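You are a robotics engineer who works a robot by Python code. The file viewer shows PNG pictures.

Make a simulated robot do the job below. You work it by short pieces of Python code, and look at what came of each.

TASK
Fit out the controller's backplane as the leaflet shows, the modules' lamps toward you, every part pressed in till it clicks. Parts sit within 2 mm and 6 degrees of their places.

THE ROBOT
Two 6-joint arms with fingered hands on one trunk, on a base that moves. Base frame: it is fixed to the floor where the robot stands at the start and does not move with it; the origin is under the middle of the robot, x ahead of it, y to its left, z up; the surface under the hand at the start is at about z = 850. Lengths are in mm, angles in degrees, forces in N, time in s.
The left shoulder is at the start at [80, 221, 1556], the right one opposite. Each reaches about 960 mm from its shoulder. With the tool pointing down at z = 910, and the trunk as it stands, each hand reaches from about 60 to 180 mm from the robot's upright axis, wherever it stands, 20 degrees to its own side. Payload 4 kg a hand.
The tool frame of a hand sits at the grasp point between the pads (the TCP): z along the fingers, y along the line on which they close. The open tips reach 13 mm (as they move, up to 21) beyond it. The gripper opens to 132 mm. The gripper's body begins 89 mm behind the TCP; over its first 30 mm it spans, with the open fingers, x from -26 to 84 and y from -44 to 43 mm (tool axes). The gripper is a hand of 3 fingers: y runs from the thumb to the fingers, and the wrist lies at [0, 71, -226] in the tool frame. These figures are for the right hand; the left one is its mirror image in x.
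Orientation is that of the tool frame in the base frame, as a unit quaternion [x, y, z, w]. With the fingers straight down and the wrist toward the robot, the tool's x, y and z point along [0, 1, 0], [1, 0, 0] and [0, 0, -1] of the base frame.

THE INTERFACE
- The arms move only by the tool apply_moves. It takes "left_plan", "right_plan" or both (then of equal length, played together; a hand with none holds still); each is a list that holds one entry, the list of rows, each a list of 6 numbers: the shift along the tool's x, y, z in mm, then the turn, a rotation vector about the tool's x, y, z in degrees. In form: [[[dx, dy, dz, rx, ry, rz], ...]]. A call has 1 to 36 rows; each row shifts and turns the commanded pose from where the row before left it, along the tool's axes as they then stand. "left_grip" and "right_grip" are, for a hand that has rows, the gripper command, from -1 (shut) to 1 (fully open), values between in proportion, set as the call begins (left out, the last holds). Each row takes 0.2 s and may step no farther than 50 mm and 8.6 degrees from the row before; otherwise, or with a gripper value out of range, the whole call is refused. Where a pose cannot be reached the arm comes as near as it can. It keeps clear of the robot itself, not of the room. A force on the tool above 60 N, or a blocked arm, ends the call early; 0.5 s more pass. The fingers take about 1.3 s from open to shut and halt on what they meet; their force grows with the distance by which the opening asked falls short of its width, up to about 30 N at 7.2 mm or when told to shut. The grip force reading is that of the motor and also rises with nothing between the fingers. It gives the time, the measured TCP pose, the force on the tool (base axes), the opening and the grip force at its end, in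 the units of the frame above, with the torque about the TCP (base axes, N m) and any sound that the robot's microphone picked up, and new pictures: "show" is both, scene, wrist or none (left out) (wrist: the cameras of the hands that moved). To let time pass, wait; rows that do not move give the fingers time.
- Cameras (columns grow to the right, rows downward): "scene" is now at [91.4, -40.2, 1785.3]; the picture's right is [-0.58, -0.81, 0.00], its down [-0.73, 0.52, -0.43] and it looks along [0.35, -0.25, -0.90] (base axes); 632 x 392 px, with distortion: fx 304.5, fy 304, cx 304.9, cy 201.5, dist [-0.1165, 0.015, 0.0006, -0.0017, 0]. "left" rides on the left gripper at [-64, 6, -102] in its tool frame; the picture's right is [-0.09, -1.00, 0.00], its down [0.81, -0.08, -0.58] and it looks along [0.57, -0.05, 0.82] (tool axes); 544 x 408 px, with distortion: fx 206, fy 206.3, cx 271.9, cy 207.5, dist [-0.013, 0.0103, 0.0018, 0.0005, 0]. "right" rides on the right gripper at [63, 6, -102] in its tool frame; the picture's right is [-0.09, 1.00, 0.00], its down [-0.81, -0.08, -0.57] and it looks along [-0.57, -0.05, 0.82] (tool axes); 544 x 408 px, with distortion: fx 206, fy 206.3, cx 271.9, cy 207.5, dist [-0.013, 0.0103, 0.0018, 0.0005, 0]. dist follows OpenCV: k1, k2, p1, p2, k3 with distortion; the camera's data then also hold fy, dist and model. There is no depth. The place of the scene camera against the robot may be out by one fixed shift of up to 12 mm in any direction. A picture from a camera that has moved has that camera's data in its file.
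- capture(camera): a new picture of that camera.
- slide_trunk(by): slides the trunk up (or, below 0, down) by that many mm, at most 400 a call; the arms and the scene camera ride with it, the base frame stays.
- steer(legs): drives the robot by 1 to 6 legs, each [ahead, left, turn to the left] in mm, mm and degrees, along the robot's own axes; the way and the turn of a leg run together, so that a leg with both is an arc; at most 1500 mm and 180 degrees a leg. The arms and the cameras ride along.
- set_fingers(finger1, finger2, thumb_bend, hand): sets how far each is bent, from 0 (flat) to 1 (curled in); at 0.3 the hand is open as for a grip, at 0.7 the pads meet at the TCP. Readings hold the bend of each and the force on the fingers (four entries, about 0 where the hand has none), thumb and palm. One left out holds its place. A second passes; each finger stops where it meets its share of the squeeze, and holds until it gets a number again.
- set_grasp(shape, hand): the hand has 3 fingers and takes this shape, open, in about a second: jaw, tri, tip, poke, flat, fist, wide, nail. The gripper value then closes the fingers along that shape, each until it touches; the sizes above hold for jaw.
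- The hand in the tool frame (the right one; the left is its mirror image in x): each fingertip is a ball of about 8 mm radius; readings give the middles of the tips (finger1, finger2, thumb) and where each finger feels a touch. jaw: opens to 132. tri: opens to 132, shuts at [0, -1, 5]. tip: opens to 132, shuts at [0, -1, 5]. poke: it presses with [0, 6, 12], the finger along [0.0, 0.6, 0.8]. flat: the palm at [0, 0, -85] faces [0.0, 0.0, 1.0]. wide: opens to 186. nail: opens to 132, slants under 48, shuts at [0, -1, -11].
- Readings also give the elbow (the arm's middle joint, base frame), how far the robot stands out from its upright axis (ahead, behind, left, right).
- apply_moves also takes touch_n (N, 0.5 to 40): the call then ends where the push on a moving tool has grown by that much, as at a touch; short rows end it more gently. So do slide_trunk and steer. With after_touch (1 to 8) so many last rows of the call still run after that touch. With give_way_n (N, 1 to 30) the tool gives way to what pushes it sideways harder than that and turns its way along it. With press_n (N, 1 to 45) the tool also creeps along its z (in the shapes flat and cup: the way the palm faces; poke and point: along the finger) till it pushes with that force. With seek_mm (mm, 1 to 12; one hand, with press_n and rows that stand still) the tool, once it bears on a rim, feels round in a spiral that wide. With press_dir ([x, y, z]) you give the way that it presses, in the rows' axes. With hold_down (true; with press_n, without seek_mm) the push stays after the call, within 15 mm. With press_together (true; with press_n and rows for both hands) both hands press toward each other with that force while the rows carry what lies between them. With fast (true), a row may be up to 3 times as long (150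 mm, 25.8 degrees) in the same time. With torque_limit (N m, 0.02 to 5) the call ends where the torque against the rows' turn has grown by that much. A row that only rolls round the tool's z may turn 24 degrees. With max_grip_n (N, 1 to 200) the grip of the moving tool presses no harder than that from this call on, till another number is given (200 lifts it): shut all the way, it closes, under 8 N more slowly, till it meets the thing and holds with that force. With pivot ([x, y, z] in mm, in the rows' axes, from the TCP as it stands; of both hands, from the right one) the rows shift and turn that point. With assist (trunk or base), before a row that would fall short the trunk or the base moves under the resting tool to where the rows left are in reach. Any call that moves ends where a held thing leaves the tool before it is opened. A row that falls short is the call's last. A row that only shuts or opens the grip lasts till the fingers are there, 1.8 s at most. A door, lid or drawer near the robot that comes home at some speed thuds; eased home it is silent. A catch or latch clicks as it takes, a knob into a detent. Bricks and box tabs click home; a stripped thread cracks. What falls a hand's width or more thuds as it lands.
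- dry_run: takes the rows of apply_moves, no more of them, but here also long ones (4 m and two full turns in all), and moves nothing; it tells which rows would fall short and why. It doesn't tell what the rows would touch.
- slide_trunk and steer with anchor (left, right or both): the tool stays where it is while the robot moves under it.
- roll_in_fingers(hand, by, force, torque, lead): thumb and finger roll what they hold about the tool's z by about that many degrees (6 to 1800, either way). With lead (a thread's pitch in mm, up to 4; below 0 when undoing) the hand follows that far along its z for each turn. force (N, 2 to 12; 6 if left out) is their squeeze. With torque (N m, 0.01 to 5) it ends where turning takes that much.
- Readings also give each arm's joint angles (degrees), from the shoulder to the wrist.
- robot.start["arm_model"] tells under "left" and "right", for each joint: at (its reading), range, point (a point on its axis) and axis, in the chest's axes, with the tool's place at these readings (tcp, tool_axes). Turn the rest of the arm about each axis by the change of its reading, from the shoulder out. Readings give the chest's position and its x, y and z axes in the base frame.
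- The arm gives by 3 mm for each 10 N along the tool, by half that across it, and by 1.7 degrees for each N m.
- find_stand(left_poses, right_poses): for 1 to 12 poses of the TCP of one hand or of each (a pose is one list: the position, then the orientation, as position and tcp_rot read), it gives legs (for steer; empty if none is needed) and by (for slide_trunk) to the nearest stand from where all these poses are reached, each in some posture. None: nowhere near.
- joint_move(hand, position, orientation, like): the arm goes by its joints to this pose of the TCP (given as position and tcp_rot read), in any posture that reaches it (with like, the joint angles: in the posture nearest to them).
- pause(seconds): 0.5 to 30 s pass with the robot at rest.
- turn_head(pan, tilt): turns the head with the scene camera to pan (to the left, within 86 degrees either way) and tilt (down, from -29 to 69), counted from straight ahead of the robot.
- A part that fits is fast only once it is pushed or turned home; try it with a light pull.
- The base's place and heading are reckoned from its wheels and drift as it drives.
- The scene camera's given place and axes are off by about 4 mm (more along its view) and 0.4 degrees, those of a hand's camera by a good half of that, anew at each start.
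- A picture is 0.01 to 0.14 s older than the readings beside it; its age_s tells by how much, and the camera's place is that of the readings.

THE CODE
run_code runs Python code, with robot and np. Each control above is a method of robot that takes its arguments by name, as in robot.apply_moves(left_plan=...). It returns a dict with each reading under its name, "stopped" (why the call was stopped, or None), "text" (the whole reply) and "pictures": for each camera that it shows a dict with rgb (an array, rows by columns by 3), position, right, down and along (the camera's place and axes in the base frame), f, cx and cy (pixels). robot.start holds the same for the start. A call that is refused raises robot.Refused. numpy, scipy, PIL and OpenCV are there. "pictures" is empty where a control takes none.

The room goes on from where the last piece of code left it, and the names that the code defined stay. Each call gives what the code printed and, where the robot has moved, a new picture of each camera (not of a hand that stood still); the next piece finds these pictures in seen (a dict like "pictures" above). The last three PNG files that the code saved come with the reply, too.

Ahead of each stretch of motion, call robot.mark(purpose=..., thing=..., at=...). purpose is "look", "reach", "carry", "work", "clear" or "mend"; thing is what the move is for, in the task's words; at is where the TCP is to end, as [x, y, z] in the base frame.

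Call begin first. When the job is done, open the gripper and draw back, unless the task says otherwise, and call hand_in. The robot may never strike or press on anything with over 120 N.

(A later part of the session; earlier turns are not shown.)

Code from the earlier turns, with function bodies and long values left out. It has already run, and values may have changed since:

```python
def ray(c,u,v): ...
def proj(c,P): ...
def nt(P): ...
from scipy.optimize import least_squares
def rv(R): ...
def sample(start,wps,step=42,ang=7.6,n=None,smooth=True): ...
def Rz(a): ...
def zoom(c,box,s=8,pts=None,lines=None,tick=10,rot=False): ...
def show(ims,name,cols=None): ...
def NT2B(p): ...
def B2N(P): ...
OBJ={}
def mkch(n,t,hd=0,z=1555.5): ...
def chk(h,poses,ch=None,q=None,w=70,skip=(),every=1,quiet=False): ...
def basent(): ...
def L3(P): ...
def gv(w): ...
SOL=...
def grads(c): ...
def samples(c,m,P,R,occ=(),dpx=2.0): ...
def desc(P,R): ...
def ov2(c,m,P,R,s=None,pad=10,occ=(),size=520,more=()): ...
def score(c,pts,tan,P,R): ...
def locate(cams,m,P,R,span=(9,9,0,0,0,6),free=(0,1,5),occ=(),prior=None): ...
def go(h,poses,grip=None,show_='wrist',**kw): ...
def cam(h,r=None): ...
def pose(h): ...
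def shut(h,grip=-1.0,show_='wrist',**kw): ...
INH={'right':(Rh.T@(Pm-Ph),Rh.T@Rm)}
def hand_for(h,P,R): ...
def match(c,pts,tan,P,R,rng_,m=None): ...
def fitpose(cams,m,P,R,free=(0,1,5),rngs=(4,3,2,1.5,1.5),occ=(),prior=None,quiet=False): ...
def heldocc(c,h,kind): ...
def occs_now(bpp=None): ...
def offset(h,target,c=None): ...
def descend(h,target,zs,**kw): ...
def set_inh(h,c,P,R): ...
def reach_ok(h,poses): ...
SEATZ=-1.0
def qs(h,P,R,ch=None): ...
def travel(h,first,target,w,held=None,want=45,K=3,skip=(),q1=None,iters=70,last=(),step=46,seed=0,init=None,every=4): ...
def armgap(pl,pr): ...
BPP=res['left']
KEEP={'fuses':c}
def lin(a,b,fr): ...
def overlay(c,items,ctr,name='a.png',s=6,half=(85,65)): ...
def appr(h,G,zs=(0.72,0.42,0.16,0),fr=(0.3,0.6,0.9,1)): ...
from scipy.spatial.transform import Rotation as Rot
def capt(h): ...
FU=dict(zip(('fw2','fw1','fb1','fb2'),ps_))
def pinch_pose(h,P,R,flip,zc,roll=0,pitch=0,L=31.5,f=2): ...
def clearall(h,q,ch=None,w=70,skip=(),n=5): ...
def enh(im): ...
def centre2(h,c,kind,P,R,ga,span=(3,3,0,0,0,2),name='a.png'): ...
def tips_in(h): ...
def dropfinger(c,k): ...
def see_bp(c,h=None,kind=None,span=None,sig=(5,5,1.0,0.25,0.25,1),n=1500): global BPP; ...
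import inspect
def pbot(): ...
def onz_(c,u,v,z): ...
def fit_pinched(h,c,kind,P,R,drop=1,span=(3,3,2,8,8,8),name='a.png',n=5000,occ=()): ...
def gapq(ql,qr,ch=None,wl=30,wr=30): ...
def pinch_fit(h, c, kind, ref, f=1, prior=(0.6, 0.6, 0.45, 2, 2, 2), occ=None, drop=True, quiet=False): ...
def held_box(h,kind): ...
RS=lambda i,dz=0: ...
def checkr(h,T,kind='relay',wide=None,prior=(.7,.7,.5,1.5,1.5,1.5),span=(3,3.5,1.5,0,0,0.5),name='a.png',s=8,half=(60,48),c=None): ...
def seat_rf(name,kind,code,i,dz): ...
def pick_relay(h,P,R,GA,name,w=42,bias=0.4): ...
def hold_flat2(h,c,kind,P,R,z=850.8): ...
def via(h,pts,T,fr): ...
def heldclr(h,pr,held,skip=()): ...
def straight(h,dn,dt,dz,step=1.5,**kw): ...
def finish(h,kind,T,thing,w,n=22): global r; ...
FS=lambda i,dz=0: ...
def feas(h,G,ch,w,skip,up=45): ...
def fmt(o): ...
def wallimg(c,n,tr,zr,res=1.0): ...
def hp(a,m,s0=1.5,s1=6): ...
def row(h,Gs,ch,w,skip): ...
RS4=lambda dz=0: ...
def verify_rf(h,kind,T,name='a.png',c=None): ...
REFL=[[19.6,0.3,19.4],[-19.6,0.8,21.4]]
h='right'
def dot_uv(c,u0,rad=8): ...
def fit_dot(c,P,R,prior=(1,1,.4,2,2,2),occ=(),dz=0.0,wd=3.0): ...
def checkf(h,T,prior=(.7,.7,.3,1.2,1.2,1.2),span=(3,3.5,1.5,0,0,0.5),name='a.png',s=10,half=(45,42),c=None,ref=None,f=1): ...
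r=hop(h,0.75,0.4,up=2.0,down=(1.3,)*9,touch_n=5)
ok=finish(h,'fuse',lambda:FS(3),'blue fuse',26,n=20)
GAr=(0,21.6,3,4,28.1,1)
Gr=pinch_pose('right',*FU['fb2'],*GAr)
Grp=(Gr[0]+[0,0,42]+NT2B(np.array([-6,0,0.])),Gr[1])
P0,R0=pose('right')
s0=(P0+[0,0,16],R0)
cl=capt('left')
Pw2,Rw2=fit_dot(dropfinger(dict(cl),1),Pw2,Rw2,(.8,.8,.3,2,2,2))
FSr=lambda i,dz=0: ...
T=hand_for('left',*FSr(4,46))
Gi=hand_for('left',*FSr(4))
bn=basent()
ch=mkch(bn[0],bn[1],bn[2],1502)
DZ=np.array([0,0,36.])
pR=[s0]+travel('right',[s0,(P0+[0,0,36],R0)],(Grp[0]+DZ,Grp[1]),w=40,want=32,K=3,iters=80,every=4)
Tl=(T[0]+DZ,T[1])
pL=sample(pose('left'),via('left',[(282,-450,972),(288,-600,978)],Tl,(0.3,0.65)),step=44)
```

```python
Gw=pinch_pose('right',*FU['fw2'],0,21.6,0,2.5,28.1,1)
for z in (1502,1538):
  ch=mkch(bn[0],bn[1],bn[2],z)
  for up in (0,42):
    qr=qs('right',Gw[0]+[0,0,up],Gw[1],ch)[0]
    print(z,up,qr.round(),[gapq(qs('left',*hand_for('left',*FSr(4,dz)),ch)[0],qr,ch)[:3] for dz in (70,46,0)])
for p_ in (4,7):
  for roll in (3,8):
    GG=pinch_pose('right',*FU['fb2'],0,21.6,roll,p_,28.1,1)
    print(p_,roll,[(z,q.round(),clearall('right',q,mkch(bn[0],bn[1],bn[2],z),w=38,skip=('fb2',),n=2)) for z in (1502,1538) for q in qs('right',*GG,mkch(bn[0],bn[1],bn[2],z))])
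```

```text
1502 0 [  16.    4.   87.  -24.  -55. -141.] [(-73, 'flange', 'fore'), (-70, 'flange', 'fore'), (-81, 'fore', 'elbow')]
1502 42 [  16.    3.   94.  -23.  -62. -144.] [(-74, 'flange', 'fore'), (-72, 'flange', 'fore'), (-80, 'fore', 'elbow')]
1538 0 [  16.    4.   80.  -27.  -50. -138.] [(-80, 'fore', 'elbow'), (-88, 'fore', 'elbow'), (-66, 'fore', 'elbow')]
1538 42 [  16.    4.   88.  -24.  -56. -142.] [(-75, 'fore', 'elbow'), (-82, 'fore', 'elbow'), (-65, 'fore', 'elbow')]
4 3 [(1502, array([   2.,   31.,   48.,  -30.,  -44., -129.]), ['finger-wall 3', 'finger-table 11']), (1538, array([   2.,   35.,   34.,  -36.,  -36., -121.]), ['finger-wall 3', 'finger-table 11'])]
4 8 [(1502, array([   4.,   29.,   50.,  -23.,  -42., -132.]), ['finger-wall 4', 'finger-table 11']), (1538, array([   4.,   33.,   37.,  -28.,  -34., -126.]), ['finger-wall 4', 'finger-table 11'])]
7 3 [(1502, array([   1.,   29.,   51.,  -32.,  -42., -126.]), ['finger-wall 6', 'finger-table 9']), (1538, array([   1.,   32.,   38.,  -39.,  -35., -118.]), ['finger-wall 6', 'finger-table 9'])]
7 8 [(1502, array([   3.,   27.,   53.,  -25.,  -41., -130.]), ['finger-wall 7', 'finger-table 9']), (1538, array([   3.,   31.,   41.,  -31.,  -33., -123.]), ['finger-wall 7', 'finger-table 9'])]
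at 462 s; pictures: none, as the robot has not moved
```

```python
h='right';GAr=(0,21.8,3,5,28.1,1);Gr=pinch_pose(h,*FU['fb2'],*GAr);Grp=(Gr[0]+[0,0,44]+NT2B(np.array([-10,2,0.])),Gr[1])
P0,R0=pose(h);s0=(P0+[0,0,16],R0)
pR=[s0]+travel(h,[s0,(P0+[0,0,36],R0)],Grp,w=38,want=32,K=3,iters=80,every=2)
pR=pR[:-1]+lin(pR[-2],pR[-1],(0.65,1))
if reach_ok(h,pR+[(Gr[0]+[0,0,20],Gr[1]),(Gr[0]-[0,0,2],Gr[1])]):
    robot.mark(purpose='reach',thing='blue fuse',at=L3(Gr[0]))
    r=go(h,pR[:2],show_='none')
    r=go(h,pR[2:],grip=38)
    c=cam(h,r);P,R=locate([c],'fuse',*FU['fb2'],span=(5,5,0,0,0,5));KEEP['fb2a']=c
    show([ov2(c,'fuse',P,R,pad=30,size=700)],'a.png')
```

```text
path cost 128 clear [23, 32, 30, 33, 35, 38, 40, 38, 37, 35, 37, 49, 64, 76, 69, 63, 62, 63, 64, 67, 71, 69, 57, 46, 37, 31, 28, 14]
0 [ 291.8 -709.7  931.5] [-19.7 -41.4 125.  -36.8 -84.8 -63.4] e0.0 28 finger-f3
2 [ 354.2 -715.8  988.1] [-12.8 -37.1 131.4 -38.8 -80.8 -78.1] e0.0 39 finger-pred
4 [ 437.  -726.8  990.7] [ -6.8 -26.  124.7 -38.9 -75.7 -87.7] e0.0 36 finger-pred
6 [ 519.5 -738.9  973.7] [ -2.3 -13.6 112.6 -36.8 -71.  -95.3] e0.0 72 finger-board
8 [ 601.2 -756.   957.1] [   2.    -0.1   97.4  -31.8  -65.5 -107.8] e0.0 64 finger-board
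10 [ 682.6 -765.9  935.2] [   3.4   14.3   76.5  -28.8  -56.5 -120.3] e0.0 49 wrist-board
12 [ 755.4 -758.3  920.6] [   2.    29.6   51.2  -29.2  -44.8 -129.8] e0.0 14 finger-wall
worst (13.5, 'finger-wall', 12) max e 0.0 min margin 9
rows 13
t 462.8 stopped: None
right pos [  13.2 -768.2  929. ] F [ 0.1  0.5 -0.7] w 25.5 gf 0.0 q [-20.9 -42.  125.1 -36.9 -85.1 -62. ]
  > right joints allow a turn about the tool's z of: [80.0, -60.0]
  nt [ 291.3 -710.9  929. ] err [-0.4 -1.2 -2.5] rot err [-0.04, 0.11, -0.29]
t 466.9 stopped: None
right pos [ 429.2 -979.2  920.2] F [ 0.1  0.4 -0.6] w 37.0 gf 0.1 q [   1.6   28.2   54.1  -29.4  -46.2 -129.9]
  > right joints allow a turn about the tool's z of: [50.0, -20.0]
  nt [ 755.8 -756.6  921. ] err [0.4 1.7 0.4] rot err [-0.31, 0.04, -0.14]
fit d [0.02, -0.02, -0.16] sd [0.2, 0.14, 1.06] n 80 med|res| 0.11
   nt [760.87, -764.8, 850.8] yaw 159.7 tilt(n,t) [0.0, 0.0]
at 467 s; pictures: scene, right, a.png
```

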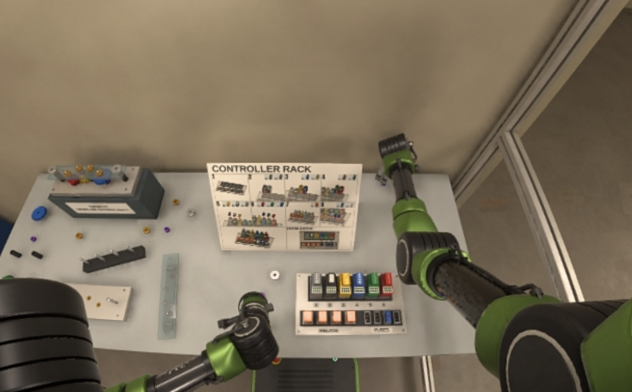

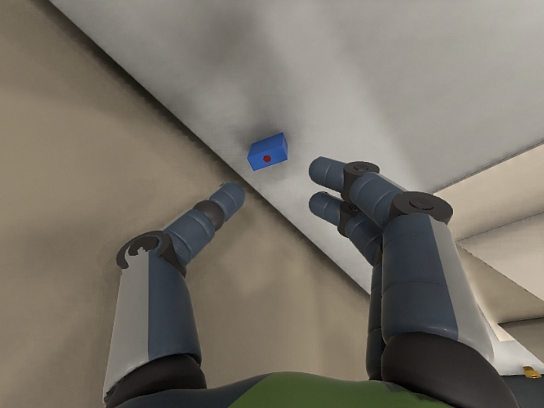

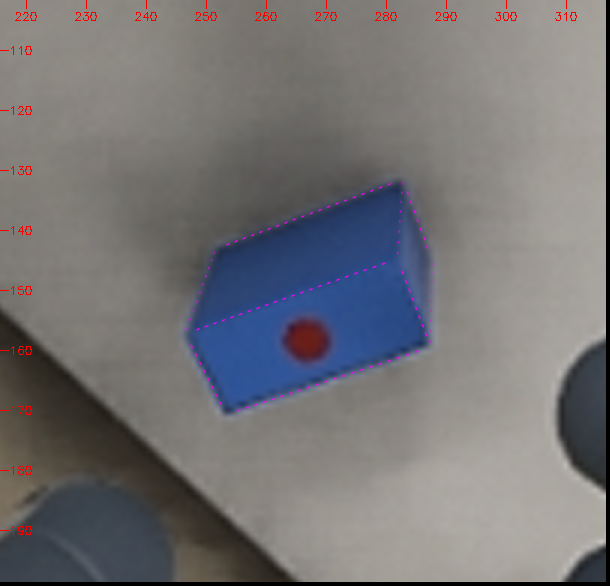

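```python
print('table edge',onz_(c,150,110,850.7),onz_(c,350,276,850.7))
Gr=pinch_pose(h,P,R,*GAr);pr=appr(h,Gr);chk(h,pr,w=38,skip=('fb2',),quiet=True)
r=go(h,pr,touch_n=6);c=cam(h,r);P,R,e=centre2(h,c,'fuse',P,R,GAr);KEEP['fb2b']=c
```

```text
table edge [ 814.3 -847.2  850.7] [ 803.6 -550.   850.7]
worst (5.9, 'finger-wall', 2) max e 0.0 min margin 21
t 469.2 stopped: None
right pos [ 435.9 -986.9  876.7] F [ 0.2 -0.4 -0.1] w 37.0 gf 0.0 q [   2.    34.5   35.6  -36.3  -35.9 -120.1]
  > right joints allow a turn about the tool's z of: [20.0, -20.0]
  nt [ 763.8 -761.   877.2] err [ 0.1 -1.3  0.6] rot err [0.17, 0.12, 0.35]
fit d [-0.08, -0.07, 0.14, -0.19] sd [0.19, 0.3, 0.5, 0.77] n 116 med|res| 0.11
   nt [761.81, -765.38, 850.94] yaw 159.5 tilt(n,t) [0.0, 0.0]
   right e [-1.  -0.2  0.6] rot [0.2 0.1 0.6]
  tips in part [[28.5, -1.4, 17.9], [21.4, -24.8, 19.7], [-27.8, 3.5, 23.2]]
at 469 s; pictures: scene, right, a.png
```

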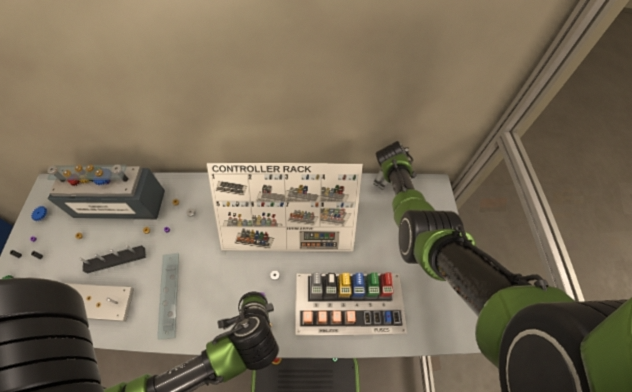

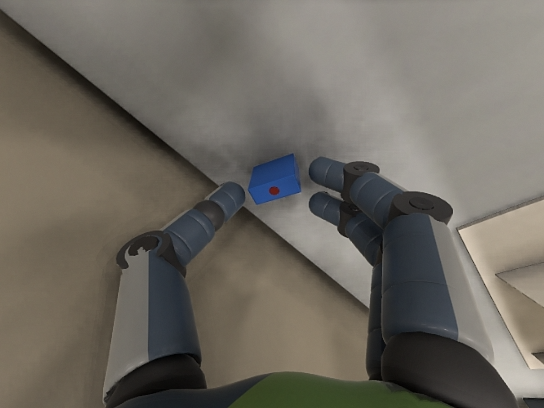

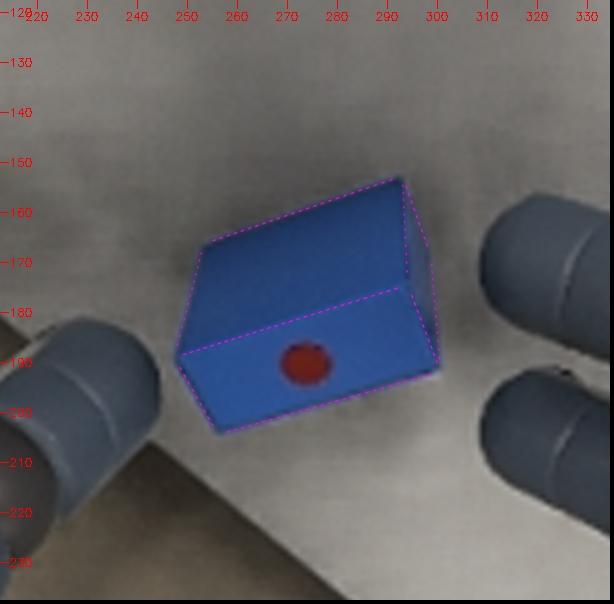

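```python
r=shut(h,gv(12.5));print(r['right_touch'])
c=cam(h,r);P2_,R2_=fit_pinched(h,c,'fuse',P,R,span=(5,2,0.8,6,10,8),name=None,n=8000)
REFR=[[19.7,1.0,18.7],[-19.7,1.2,22.3]]
P2_,R2_=pinch_fit(h,c,'fuse',REFR,1,prior=(.8,.9,.4,3,3,3),occ=());P2_,R2_=fit_dot(dropfinger(dict(c),1),P2_,R2_,(.8,.8,.4,2,2,2));set_inh(h,c,P2_,R2_);tips_in(h);print(desc(P2_,R2_),[nt(P2_+R2_@[x,0,0])[2] for x in (-14,14)])
show([enh(ov2(dropfinger(dict(c),1),'fuse',P2_,R2_,pad=20,size=700))],'a.png')
```

```text
t 470.4 stopped: None
right pos [ 435.7 -986.9  876.9] F [0.7 0.2 1.8] w 20.2 gf 30.5 q [   2.    34.5   35.6  -36.3  -35.9 -120.1]
  > right joints allow a turn about the tool's z of: [20.0, -20.0]
  tips [[11.7, 24.9, 6.0], [-12.6, -1.1, -3.0], [0.5, -11.9, -0.5]] ff [21.2, 1.0, 0.1, 0.0, 21.9, 0.1] T [-0.02, 0.0, 0.01] nt [ 763.6 -761.1  877.4]
[[9.0, 20.2, 6.5], [-4.7, -4.4, -2.2], [2.3, -6.3, 2.1]]
fit d [-0.49, 0.34, 0.87, -1.22, 0.48, -1.59] sd [0.4, 0.53, 1.04, 0.77, 1.17, 1.08] n 88 med|res| 0.12
nt [759.8, -761.27, 852.38] yaw 161.6 tilt(n,t) [-12.4, 4.1]
  inh [ 4.3  4.5 24.6]
  tips in part [[18.8, 1.4, 21.4], [-14.7, -12.8, 26.4], [-20.2, 2.9, 22.3]] touch [[13.6, 0.3, 20.2], [-15.1, -4.3, 25.1], [-14.0, 2.7, 20.5]] [21.2, 1.0, 0.1, 0.0, 21.9, 0.1]
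  from tips, shift (np.float64(0.0), 0)
fit d [-0.23, -0.39, -0.01, -0.48, 2.72, 1.34] sd [0.31, 0.24, 0.38, 0.57, 1.02, 1.03] n 88 med|res| 0.10
  inh [ 4.8  4.4 23.2]
  tips in part [[18.8, 0.5, 20.2], [-14.8, -13.6, 24.8], [-20.2, 2.2, 20.8]] touch [[13.6, -0.5, 19.0], [-15.2, -5.1, 23.6], [-14.0, 1.9, 19.1]] [21.2, 1.0, 0.1, 0.0, 21.9, 0.1]
  dot fit [-0.05, -0.03, -0.03, -0.05, -0.15, 0.14] dot res [ 0.1 -0. ] med 0.08
  inh [ 4.8  4.4 23.2]
  tips in part [[18.9, 0.5, 20.2], [-14.7, -13.6, 24.9], [-20.1, 2.2, 20.9]] touch [[13.7, -0.6, 18.9], [-15.1, -5.1, 23.7], [-13.9, 2.0, 19.2]] [21.2, 1.0, 0.1, 0.0, 21.9, 0.1]
nt [759.48, -761.78, 853.69] yaw 161.9 tilt(n,t) [-12.8, 3.5] [np.float64(856.9224934333135), np.float64(850.4640029387208)]
at 470 s; pictures: scene, right, a.png
```

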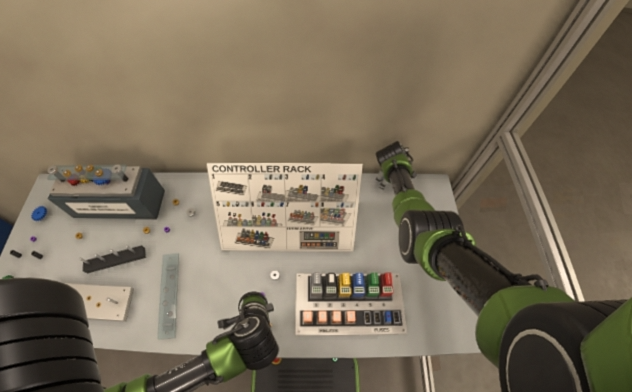

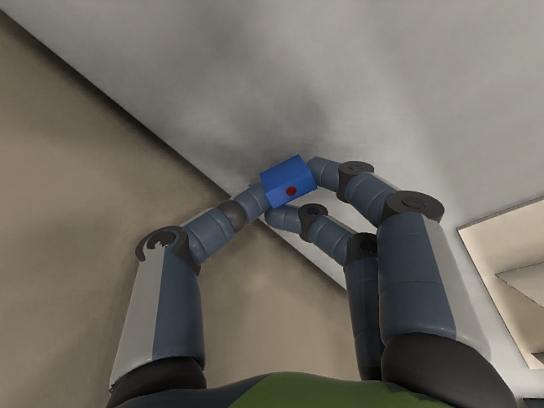

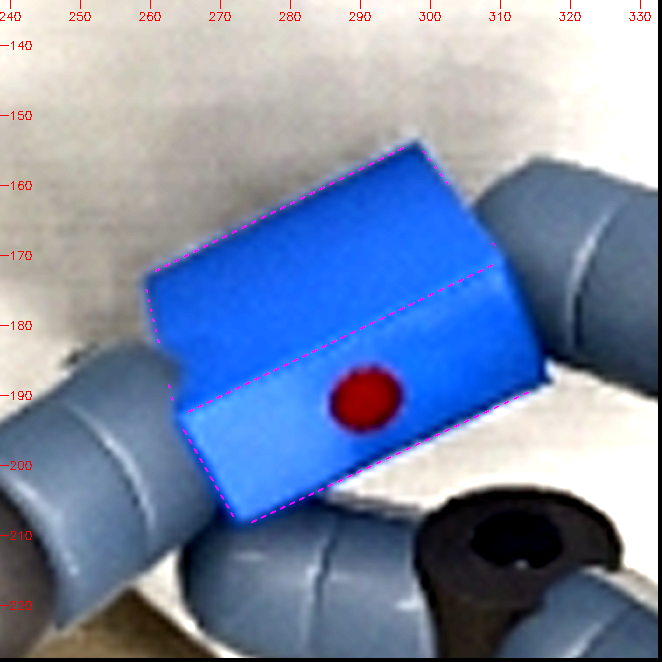

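```python
REFR=[[19.5,0.5,20.2],[-19.5,2.2,20.9]];del OBJ['fb2']
T=pinch_pose(h,*FSr(2,48),0,21.8,3,-2,28.1,1);T=(T[0],Rz(2.5)@T[1]);print(nt(T[0]),qs(h,*T))
P0,R0=pose(h);s0=(P0+NT2B(np.array([-1.5,0,14.])),R0)
pR=[s0]+travel(h,[s0,(P0+NT2B(np.array([-10,0,30.])),R0)],T,w=22,held=held_box(h,'fuse'),want=32,K=3,iters=80,every=2);heldclr(h,pR,held_box(h,'fuse'));print(armgap([pose('left')],pR))
if reach_ok(h,pR):
    robot.mark(purpose='carry',thing='blue fuse',at=L3(T[0]-[0,0,48]))
    r=go(h,pR);print(r['right_finger forces'],r['right_fingertips'],r['right_touch'])
    c=checkf(h,lambda:FSr(2),ref=REFR,span=(5,5,2,0,0,0.8),prior=(.8,.8,.35,2,2,2),s=8,half=(55,52))
```

```text
[ 291.4 -677.6  937.8] [array([ -16.4,  -43.3,  127.3,  -21.1,  -52.1, -139.9])]
path cost 126 clear [18, 30, 32, 36, 40, 44, 49, 55, 61, 68, 74, 81, 88, 94, 76, 62, 51, 37, 36, 38, 41, 42, 43, 42, 39, 34, 29, 26]
0 [ 744.  -763.1  908.5] [   2.6   27.2   53.1  -29.6  -44.3 -128.5] e0.0 28 finger-wall
2 [ 661.8 -768.2  930. ] [   4.2    9.5   81.7  -24.7  -51.2 -133. ] e0.0 66 wrist-board
4 [ 581.9 -762.   959.2] [   3.8   -5.1  102.3  -24.   -52.7 -136.5] e0.0 84 finger-board
6 [ 500.7 -750.6  983.2] [   2.1  -17.8  117.5  -24.2  -54.2 -139.6] e0.0 71 finger-pred
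8 [ 418.5 -736.5 1001.3] [  -0.7  -29.4  129.1  -23.7  -57.  -142.3] e0.0 45 finger-pred
10 [ 338.5 -712.7  998.9] [  -6.7  -40.1  135.2  -22.5  -57.9 -143.3] e0.0 47 finger-pred
12 [ 291.4 -677.6  937.8] [ -16.4  -43.3  127.3  -21.1  -52.1 -139.9] e0.0 26 finger-green
worst (26.4, 'finger-green', 12) max e 0.0 min margin 5
rows 13
['table 14', 'table 31', 'table 39', 'table 51', 'table 66', 'table 80', 'table 93', 'pred 88', 'pred 54', 'pred 35', 'pred 38', 'pred 43', 'red 39', 'f3 28']
[262, 245, 223, 209, 202, 203, 211, 221, 224, 230, 220, 203, 188, 177]
t 474.8 stopped: None
right pos [  28.9 -736.4  936.4] F [-0.2 -0.2  0.4] w 17.3 gf 19.4 q [ -18.2  -43.2  127.2  -22.4  -52.4 -137.7]
  > right joints allow a turn about the tool's z of: [80.0, -10.0]
  nt [ 294.1 -675.4  937. ] err [ 2.7  2.2 -0.8] rot err [0.04, -0.28, 0.04]
[14.1, 0.0, 0.0, 0.0, 14.1, 0.0] [[12.4, 20.8, 4.9], [-11.6, 3.0, 0.1], [-0.2, -16.3, 3.9]] [[9.8, 16.1, 4.6], None, [2.3, -11.0, 3.6]]
fit d [-0.06, 0.02, -0.04, -0.0, 0.09, 0.02] sd [0.07, 0.05, 0.1, 0.04, 0.09, 0.03] n 2508 med|res| 0.19
  bp nt [377.86, -611.14, 851.26] yaw -0.3 tilt(n,t) [0.1, 0.0]
  from tips, shift (np.float64(1.0), 0)
  inh [ 6.1  2.3 25.1]
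  tips in part [[18.5, 1.7, 21.1], [-6.0, -15.4, 25.9], [-20.7, 1.1, 20.2]] touch [[13.2, 0.7, 21.2], None, [-14.9, 1.9, 20.8]] [14.1, 0.0, 0.0, 0.0, 14.1, 0.0]
  dot fit [-0.0, 0.2, -0.11, 0.58, -2.66, -0.3] dot res [0.2 0.1] med 0.25
  inh [ 6.3  2.2 25.2]
  tips in part [[19.4, 1.8, 20.3], [-4.7, -15.3, 26.4], [-19.7, 1.0, 21.3]] touch [[14.2, 0.8, 20.7], None, [-13.9, 1.8, 21.5]] [14.1, 0.0, 0.0, 0.0, 14.1, 0.0]
  part - seat: d [0.97, -3.91, 46.17] rot [1.4, -1.35, 3.12]
at 475 s; pictures: scene, right, a.png
```

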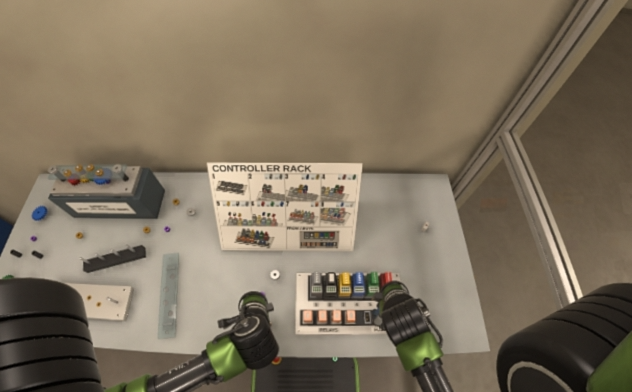

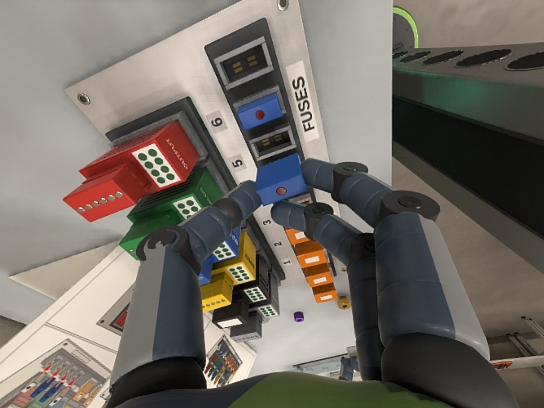

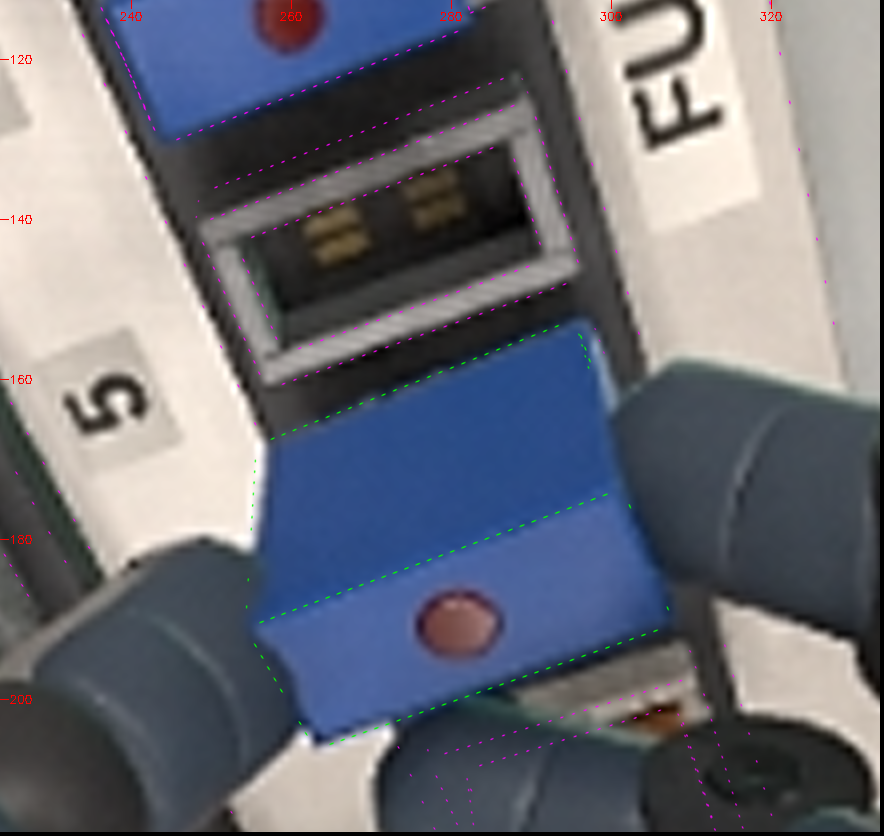

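```python
def fit_fuse(h,c,f=1,prior=(.8,.8,.35,2,2,2),o=None,drop=True):
    o=occs_now()+[(SOL['bp'],*BPP)] if o is None else o;cc=dropfinger(dict(c),2-f) if drop else c;P0,R0=heldocc(c,h,'fuse')[1:];top=np.array([0,0,26.85]);best=None;m=SOL['fuse']
    u=dot_uv(cc,dot_uv(cc,proj(cc,P0+R0@top)[0]));Tp=P0+R0@top;d=ray(cc,*u);d=d/np.linalg.norm(d);o_=np.array(cc['position']);Tp=o_+d*((Tp-o_)@d)
    for a in np.arange(-5,5.1,1):
        for b in np.arange(-3,3.1,1):
            for g in (-2,0,2):
                R=R0@Rot.from_rotvec(np.radians([b,a,g])).as_matrix();P=Tp-R@top;s=score(cc,*samples(cc,m,P,R,o,2.5),P,R)
                if best is None or s>best[0]: best=(s,P,R,(b,a,g))
    print('  turn',best[3]);P,R=fit_dot(cc,best[1],best[2],prior,o);set_inh(h,c,P,R);tips_in(h);return P,R,cc,o
P,R,cc,o=fit_fuse(h,c);offset(h,FSr(2),c)
show([enh(ov2(cc,'fuse',P,R,pad=12,size=800))],'a.png')
```

```text
turn (np.float64(1.0), np.float64(-1.0), 0)
  dot fit [0.11, -0.56, -0.09, -0.68, -0.27, 0.57] dot res [0.1 0.2] med 0.23
  inh [ 6.5  2.7 25.4]
  tips in part [[19.4, 1.8, 20.1], [-4.8, -15.1, 26.7], [-19.8, 1.3, 21.8]] touch [[14.1, 0.8, 20.5], None, [-13.9, 2.0, 22.0]] [14.1, 0.0, 0.0, 0.0, 14.1, 0.0]
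  part - seat: d [1.48, -3.87, 46.04] rot [1.75, -2.61, 3.67]
at 475 s; pictures: a.png
```

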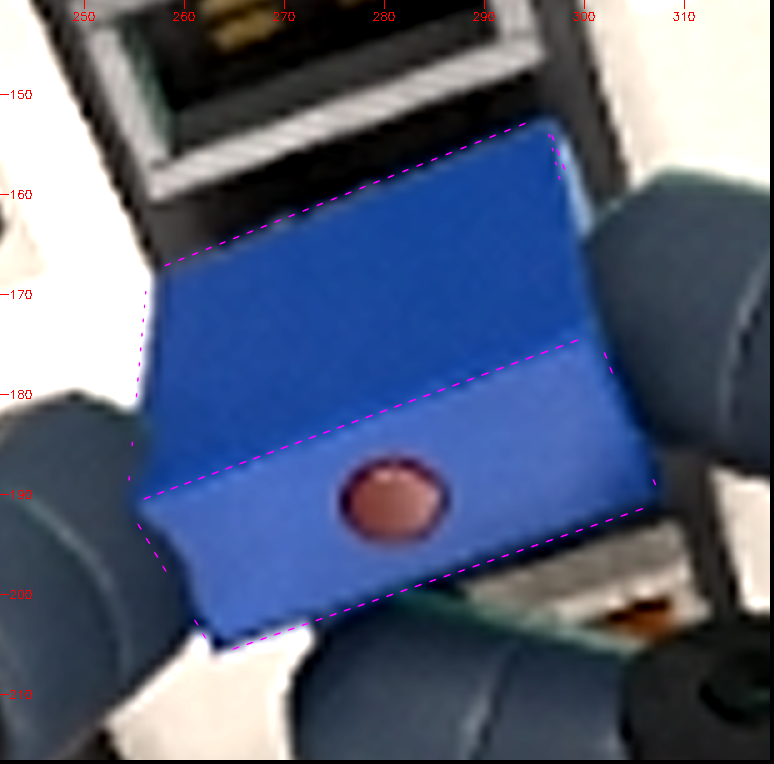

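```python
Gi=hand_for(h,*FSr(2));print(B2N(Gi[1][:,2]),qs(h,*Gi),clearall(h,qs(h,*Gi)[0],w=20,skip=('bpl',)))
r=descend(h,FSr(2),[36,25,17,14.5,14]);print(r['right_finger forces'],r['right_fingertips'],r['right_touch'])
def checkg(h,T,ref,f=1,name='a.png',s=10,half=(45,42),span=(3,3.5,1.5,0,0,0.5)):
    c=cam(h,r);m,oc=see_bp(c,h,'fuse',span=span);o=occs_now()+[(SOL['bp'],*BPP)]
    # depth from the fingertips, the rest from the picture
    p,Ri=INH[h];tp=c['tips'][[f-1,2]];INH[h]=(tp.mean(0)-Ri@np.mean(ref,0),Ri)
    P,R,cc,o=fit_fuse(h,c,f,o=o);offset(h,T(),c)
    overlay(cc,[('fuse',P,R,o,(0,255,0)),(m,*BPP,[heldocc(c,h,'fuse')],(255,0,255))],P+[0,0,10],name,s=s,half=half);return c
c=checkg(h,lambda:FSr(2),REFR)
```

```text
[ 0.   0.1 -1. ] [array([ -13.8,  -42.3,  118.5,  -24.6,  -42.4, -133. ])] ['finger-red 6', 'finger-green 8', 'finger-f3 11', 'finger-pred 20', 'finger-pgreen 25']
t 476.5 stopped: None
right pos [  24.3 -740.1  903.9] F [-1.2  0.  -0.1] w 17.3 gf 19.0 q [ -16.1  -43.8  121.3  -26.   -44.3 -130.8]
  > right joints allow a turn about the tool's z of: [100.0, 0.0]
  nt [ 291.6 -680.8  904.8] err [-3.  -0.4 -0.6] rot err [-0.2, 0.06, 0.04]
[14.1, 0.0, 0.0, 0.0, 14.1, 0.1] [[12.4, 20.8, 4.9], [-11.6, 3.0, 0.1], [0.2, -16.5, 3.9]] [[9.7, 15.9, 5.1], None, [2.1, -10.9, 4.0]]
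fit d [-0.1, -0.01, -0.17, -0.05, 0.22, 0.0] sd [0.07, 0.04, 0.07, 0.03, 0.07, 0.03] n 2612 med|res| 0.23
  bp nt [376.72, -611.0, 851.39] yaw -0.3 tilt(n,t) [0.2, 0.1]
  turn (np.float64(3.0), np.float64(-1.0), 0)
  dot fit [-0.04, 0.02, 0.05, -0.01, 0.13, 0.47] dot res [0. 0.] med 0.11
  inh [ 8.3  2.6 24.8]
  tips in part [[19.2, 0.8, 19.3], [-5.0, -15.5, 27.2], [-20.0, 1.2, 21.7]] touch [[13.7, -0.2, 19.5], None, [-14.1, 1.2, 21.4]] [14.1, 0.0, 0.0, 0.0, 14.1, 0.1]
  part - seat: d [2.41, 2.51, 13.45] rot [3.14, -0.81, 0.5]
at 476 s; pictures: scene, right, a.png
```

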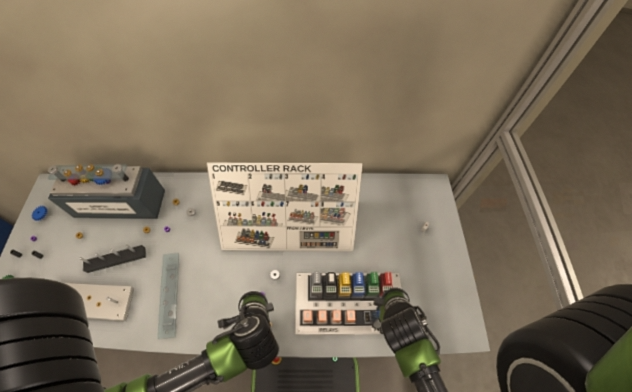

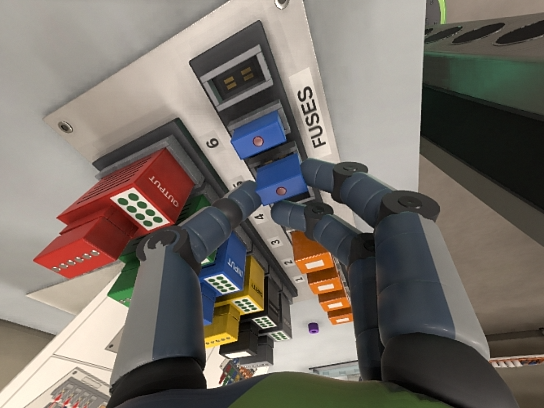

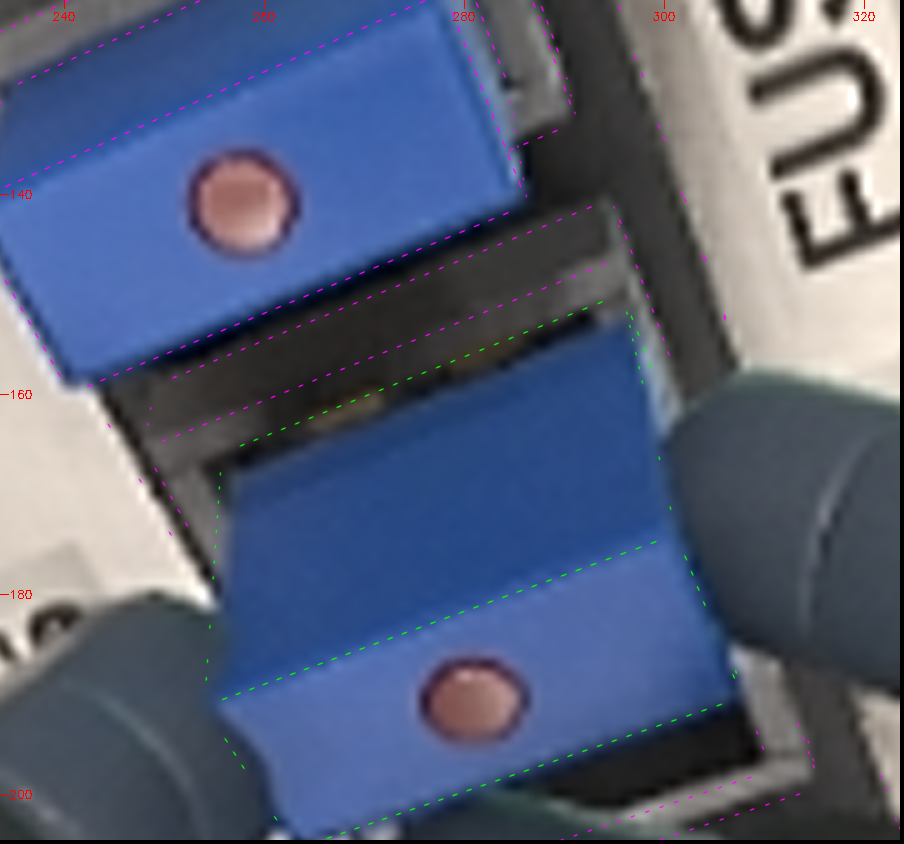

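```python
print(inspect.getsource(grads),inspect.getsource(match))
def only_blue(c,h):
    d={k:v for k,v in c.items() if k not in('G','g','grads')};rgb=np.asarray(c['rgb']).astype(float)
    s=rgb[...,2]-rgb[...,0];d['rgb']=np.clip(np.stack([s*2,s*2,rgb[...,2]*np.clip(s/45,0,1)],2),0,255).astype(np.uint8);d['rgb0']=c['rgb'];return d
cb=only_blue(c,h);print(cb.keys())
u=proj(c,heldocc(c,h,'fuse')[1])[0]
show([zoom(cb,(240,135,320,215),9),enh(zoom(c,(240,135,320,215),9))],'a.png')
```

```text
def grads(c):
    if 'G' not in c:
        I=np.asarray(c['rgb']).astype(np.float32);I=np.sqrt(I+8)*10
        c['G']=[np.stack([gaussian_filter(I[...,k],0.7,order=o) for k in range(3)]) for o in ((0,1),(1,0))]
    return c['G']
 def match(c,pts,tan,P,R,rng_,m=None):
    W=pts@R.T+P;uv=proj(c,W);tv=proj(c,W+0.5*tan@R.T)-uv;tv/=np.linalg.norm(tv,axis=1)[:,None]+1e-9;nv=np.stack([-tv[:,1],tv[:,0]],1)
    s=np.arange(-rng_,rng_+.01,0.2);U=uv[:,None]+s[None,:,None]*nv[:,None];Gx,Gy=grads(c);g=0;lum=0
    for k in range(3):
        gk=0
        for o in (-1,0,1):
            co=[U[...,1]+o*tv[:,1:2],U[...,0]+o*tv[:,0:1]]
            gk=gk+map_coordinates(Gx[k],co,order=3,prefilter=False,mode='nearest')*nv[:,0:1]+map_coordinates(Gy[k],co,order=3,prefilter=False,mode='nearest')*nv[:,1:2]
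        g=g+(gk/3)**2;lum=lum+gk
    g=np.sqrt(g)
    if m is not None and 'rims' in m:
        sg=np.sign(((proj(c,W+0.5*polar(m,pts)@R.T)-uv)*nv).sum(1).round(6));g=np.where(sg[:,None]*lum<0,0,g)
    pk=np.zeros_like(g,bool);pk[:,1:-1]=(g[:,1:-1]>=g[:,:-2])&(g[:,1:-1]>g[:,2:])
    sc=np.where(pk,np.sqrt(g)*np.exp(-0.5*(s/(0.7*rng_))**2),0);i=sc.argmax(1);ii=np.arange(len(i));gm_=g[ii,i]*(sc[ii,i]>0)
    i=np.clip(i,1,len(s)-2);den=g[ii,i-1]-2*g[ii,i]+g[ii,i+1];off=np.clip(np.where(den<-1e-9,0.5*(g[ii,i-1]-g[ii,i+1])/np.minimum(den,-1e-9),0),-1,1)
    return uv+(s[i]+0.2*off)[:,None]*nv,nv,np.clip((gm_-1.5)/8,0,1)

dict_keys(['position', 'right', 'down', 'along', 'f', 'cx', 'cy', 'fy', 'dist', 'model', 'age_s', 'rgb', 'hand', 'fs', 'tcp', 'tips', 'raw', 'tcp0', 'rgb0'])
at 476 s; pictures: a.png
```

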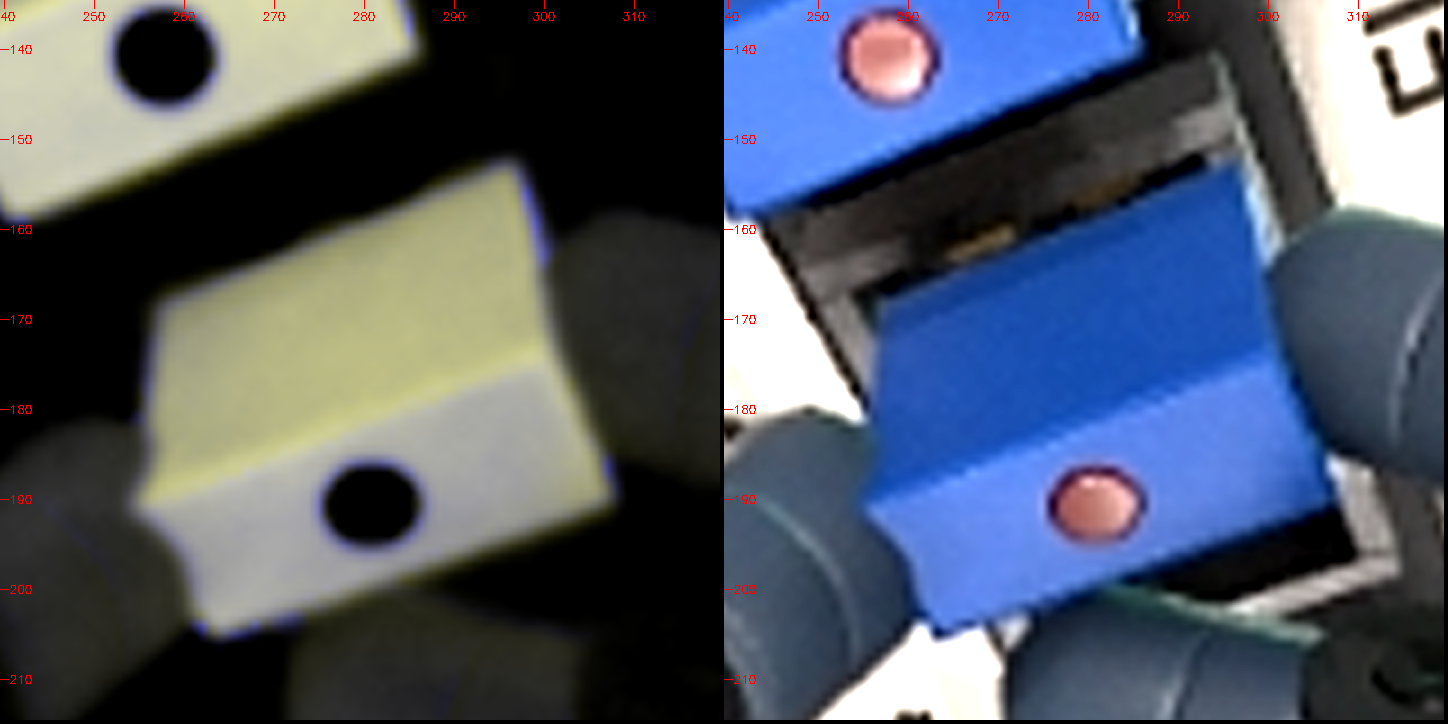

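```python
import inspect
h='right'
print(INH['right'][0],np.degrees(rv(INH['right'][1])))
print(c.keys())
```

```text
[ 8.3  2.6 24.8] [-141.6 -102.3    9.4]
dict_keys(['position', 'right', 'down', 'along', 'f', 'cx', 'cy', 'fy', 'dist', 'model', 'age_s', 'rgb', 'hand', 'fs', 'tcp', 'tips', 'raw', 'tcp0', 'G'])
at 476 s; pictures: none, as the robot has not moved
```

```python
print(SOL['fuse']['boxes'])
cb=only_blue(c,h)
P0,R0=heldocc(c,h,'fuse')[1:]
tp=c['tips'][[0,2]];Ph,Rh=c['tcp'];tw=tp@Rh.T+Ph
print('tips in part',((tw-P0)@R0).round(1))
X=np.array([[sx*14.05,sy*6.05,z] for z in (0,26.85) for sx in(1,-1) for sy in (1,-1)]+[[0,0,26.85]])
for x,u in zip(X,proj(c,X@R0.T+P0)): print(x,u.round(1))
show([zoom(c,(235,135,325,210),10,tick=10),zoom(cb,(235,135,325,210),10,tick=10)],'a.png')
```

```text
[(array([-14.1,  -6. ,   0. ]), array([14.1,  6. , 26.9]))]
tips in part [[ 19.2   0.8  19.3]
 [-20.    1.2  21.7]]
[14.1  6.   0. ] [295.8 149.9]
[14.1 -6.   0. ] [301.7 165.1]
[-14.1   6.    0. ] [255.7 165.8]
[-14.1  -6.    0. ] [263.4 179.5]
[14.1  6.  26.9] [301.1 173.9]
[14.1 -6.  26.9] [307.7 190.2]
[-14.1   6.   26.9] [253.9 191.1]
[-14.1  -6.   26.9] [263.  205.4]
[ 0.   0.  26.9] [280.9 190.7]
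at 476 s; pictures: a.png
```

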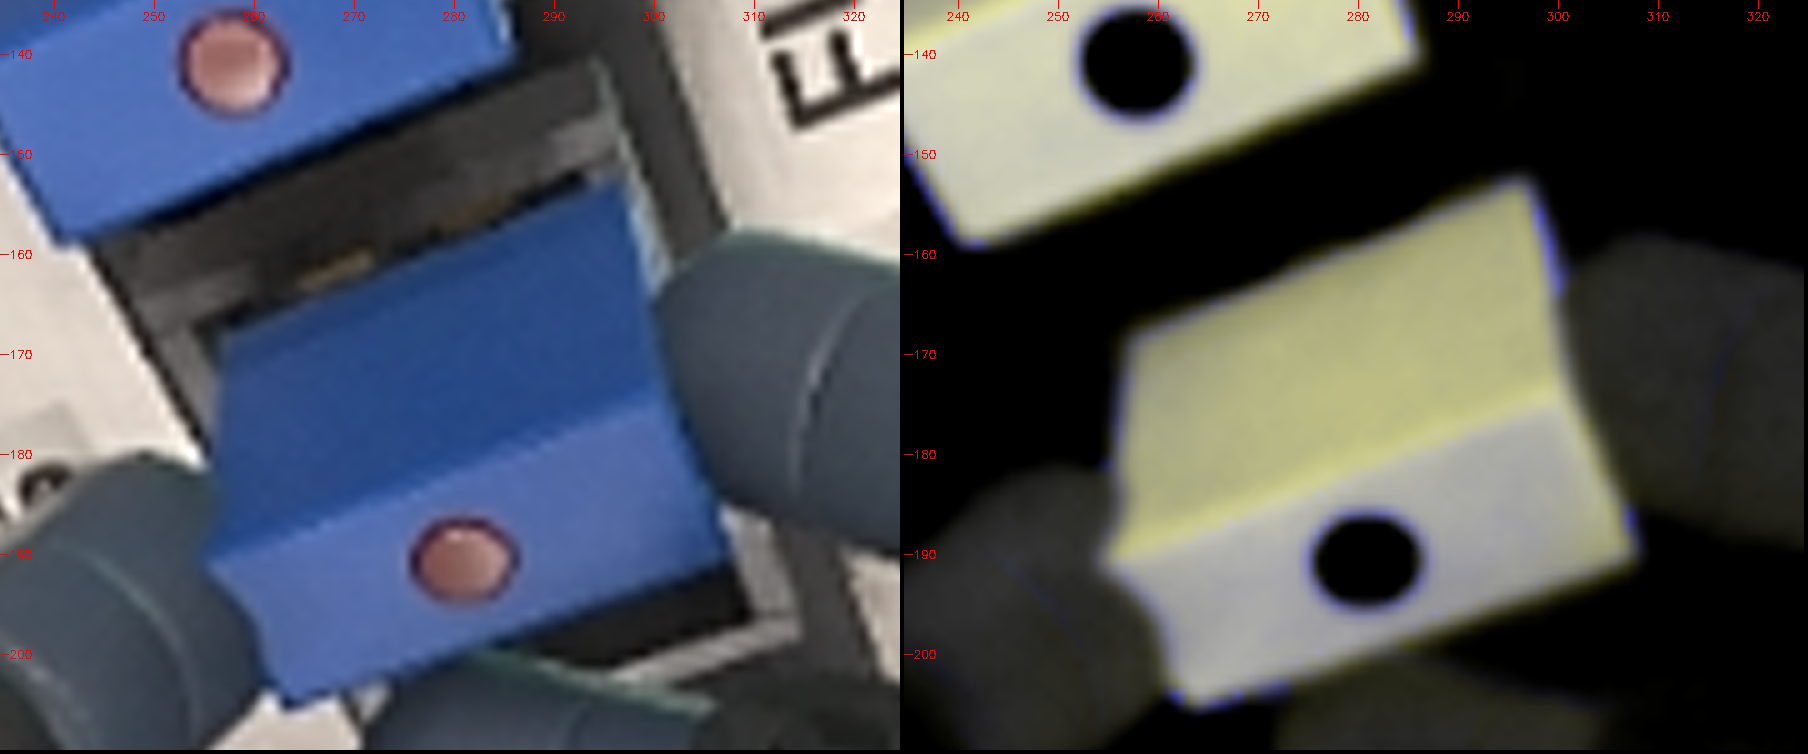

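```python
Xm=np.array([[14.05,6.05,0],[-14.05,6.05,0],[14.05,6.05,26.85],[-14.05,6.05,26.85],[14.05,-6.05,26.85],[-14.05,-6.05,26.85],[0,0,26.85]])
Um=np.array([[297.3,152.3],[256.8,168.3],[300.5,174.3],[254.3,190.6],[307.7,190.6],[262.8,205.8],[280.9,190.6]])
def pnp_m(c,P0,R0,Xm,Um,ref,f=1,wt=(1/.8,1/.8,1/.6)):
    tp=c['tips'][[f-1,2]];Ph,Rh=c['tcp'];tw=tp@Rh.T+Ph
    PR=lambda x:(P0+R0@x[:3],R0@Rot.from_rotvec(np.radians(x[3:])).as_matrix())
    def fn(x):
        P,R=PR(x);return np.r_[((proj(c,Xm@R.T+P)-Um)/0.35).ravel(),((((tw-P)@R)-np.array(ref)).mean(0)*np.array(wt))]
    s=least_squares(fn,np.zeros(6));print(s.x.round(2),(s.fun[:-3]*.35).reshape(-1,2).round(1).tolist(),s.fun[-3:].round(1));return PR(s.x)
P,R=pnp_m(c,P0,R0,Xm,Um,REFR)
set_inh(h,c,P,R);tips_in(h);offset(h,FSr(2),c)
o=occs_now()+[(SOL['bp'],*BPP)]
cc=dropfinger(dict(cb),1)
P,R=fitpose([cc],'fuse',P,R,range(6),(1.2,1.2),prior=(.5,.5,.3,1.5,1.5,1.5),occ=o)
set_inh(h,c,P,R);tips_in(h);offset(h,FSr(2),c)
m,oc=see_bp(c,h,'fuse',span=(3,3.5,1.5,0,0,0.5));offset(h,FSr(2),c)
overlay(dropfinger(dict(c),1),[('fuse',P,R,o,(0,255,0)),(m,*BPP,[heldocc(c,h,'fuse')],(255,0,255))],P+[0,0,10],'a.png',s=10,half=(55,48))
```

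```text
[ 0.  -2.2 -0.1 -4.2 -0.4  0. ] [[-0.5, 0.1], [0.4, -0.4], [0.4, -0.5], [-0.3, 0.1], [-0.1, 0.3], [0.2, 0.1], [-0.1, 0.2]] [-0.3  0.4  0.4]
  inh [ 6.2  3.4 25.2]
  tips in part [[19.3, 1.6, 19.5], [-4.9, -15.3, 26.3], [-19.8, 1.8, 22.1]] touch [[13.8, 0.5, 19.6], None, [-13.9, 1.8, 21.8]] [14.1, 0.0, 0.0, 0.0, 14.1, 0.1]
  part - seat: d [2.46, 0.31, 13.2] rot [-1.09, -1.2, 0.5]
fit d [0.16, 0.22, 0.0, 0.97, 0.55, -0.16] sd [0.32, 0.22, 0.28, 0.56, 0.77, 0.83] n 92 med|res| 0.13
  inh [ 6.5  3.4 25.2]
  tips in part [[19.0, 1.7, 19.7], [-5.2, -15.1, 26.6], [-20.2, 1.9, 21.9]] touch [[13.5, 0.7, 19.7], None, [-14.3, 1.9, 21.6]] [14.1, 0.0, 0.0, 0.0, 14.1, 0.1]
  part - seat: d [2.62, 0.53, 13.2] rot [-0.11, -0.65, 0.35]
fit d [-0.11, -0.01, -0.16, -0.05, 0.22, 0.0] sd [0.07, 0.04, 0.07, 0.03, 0.07, 0.03] n 2606 med|res| 0.23
  bp nt [376.71, -611.0, 851.39] yaw -0.3 tilt(n,t) [0.2, 0.1]
  part - seat: d [2.62, 0.53, 13.2] rot [-0.11, -0.65, 0.35]
at 476 s; pictures: a.png
```

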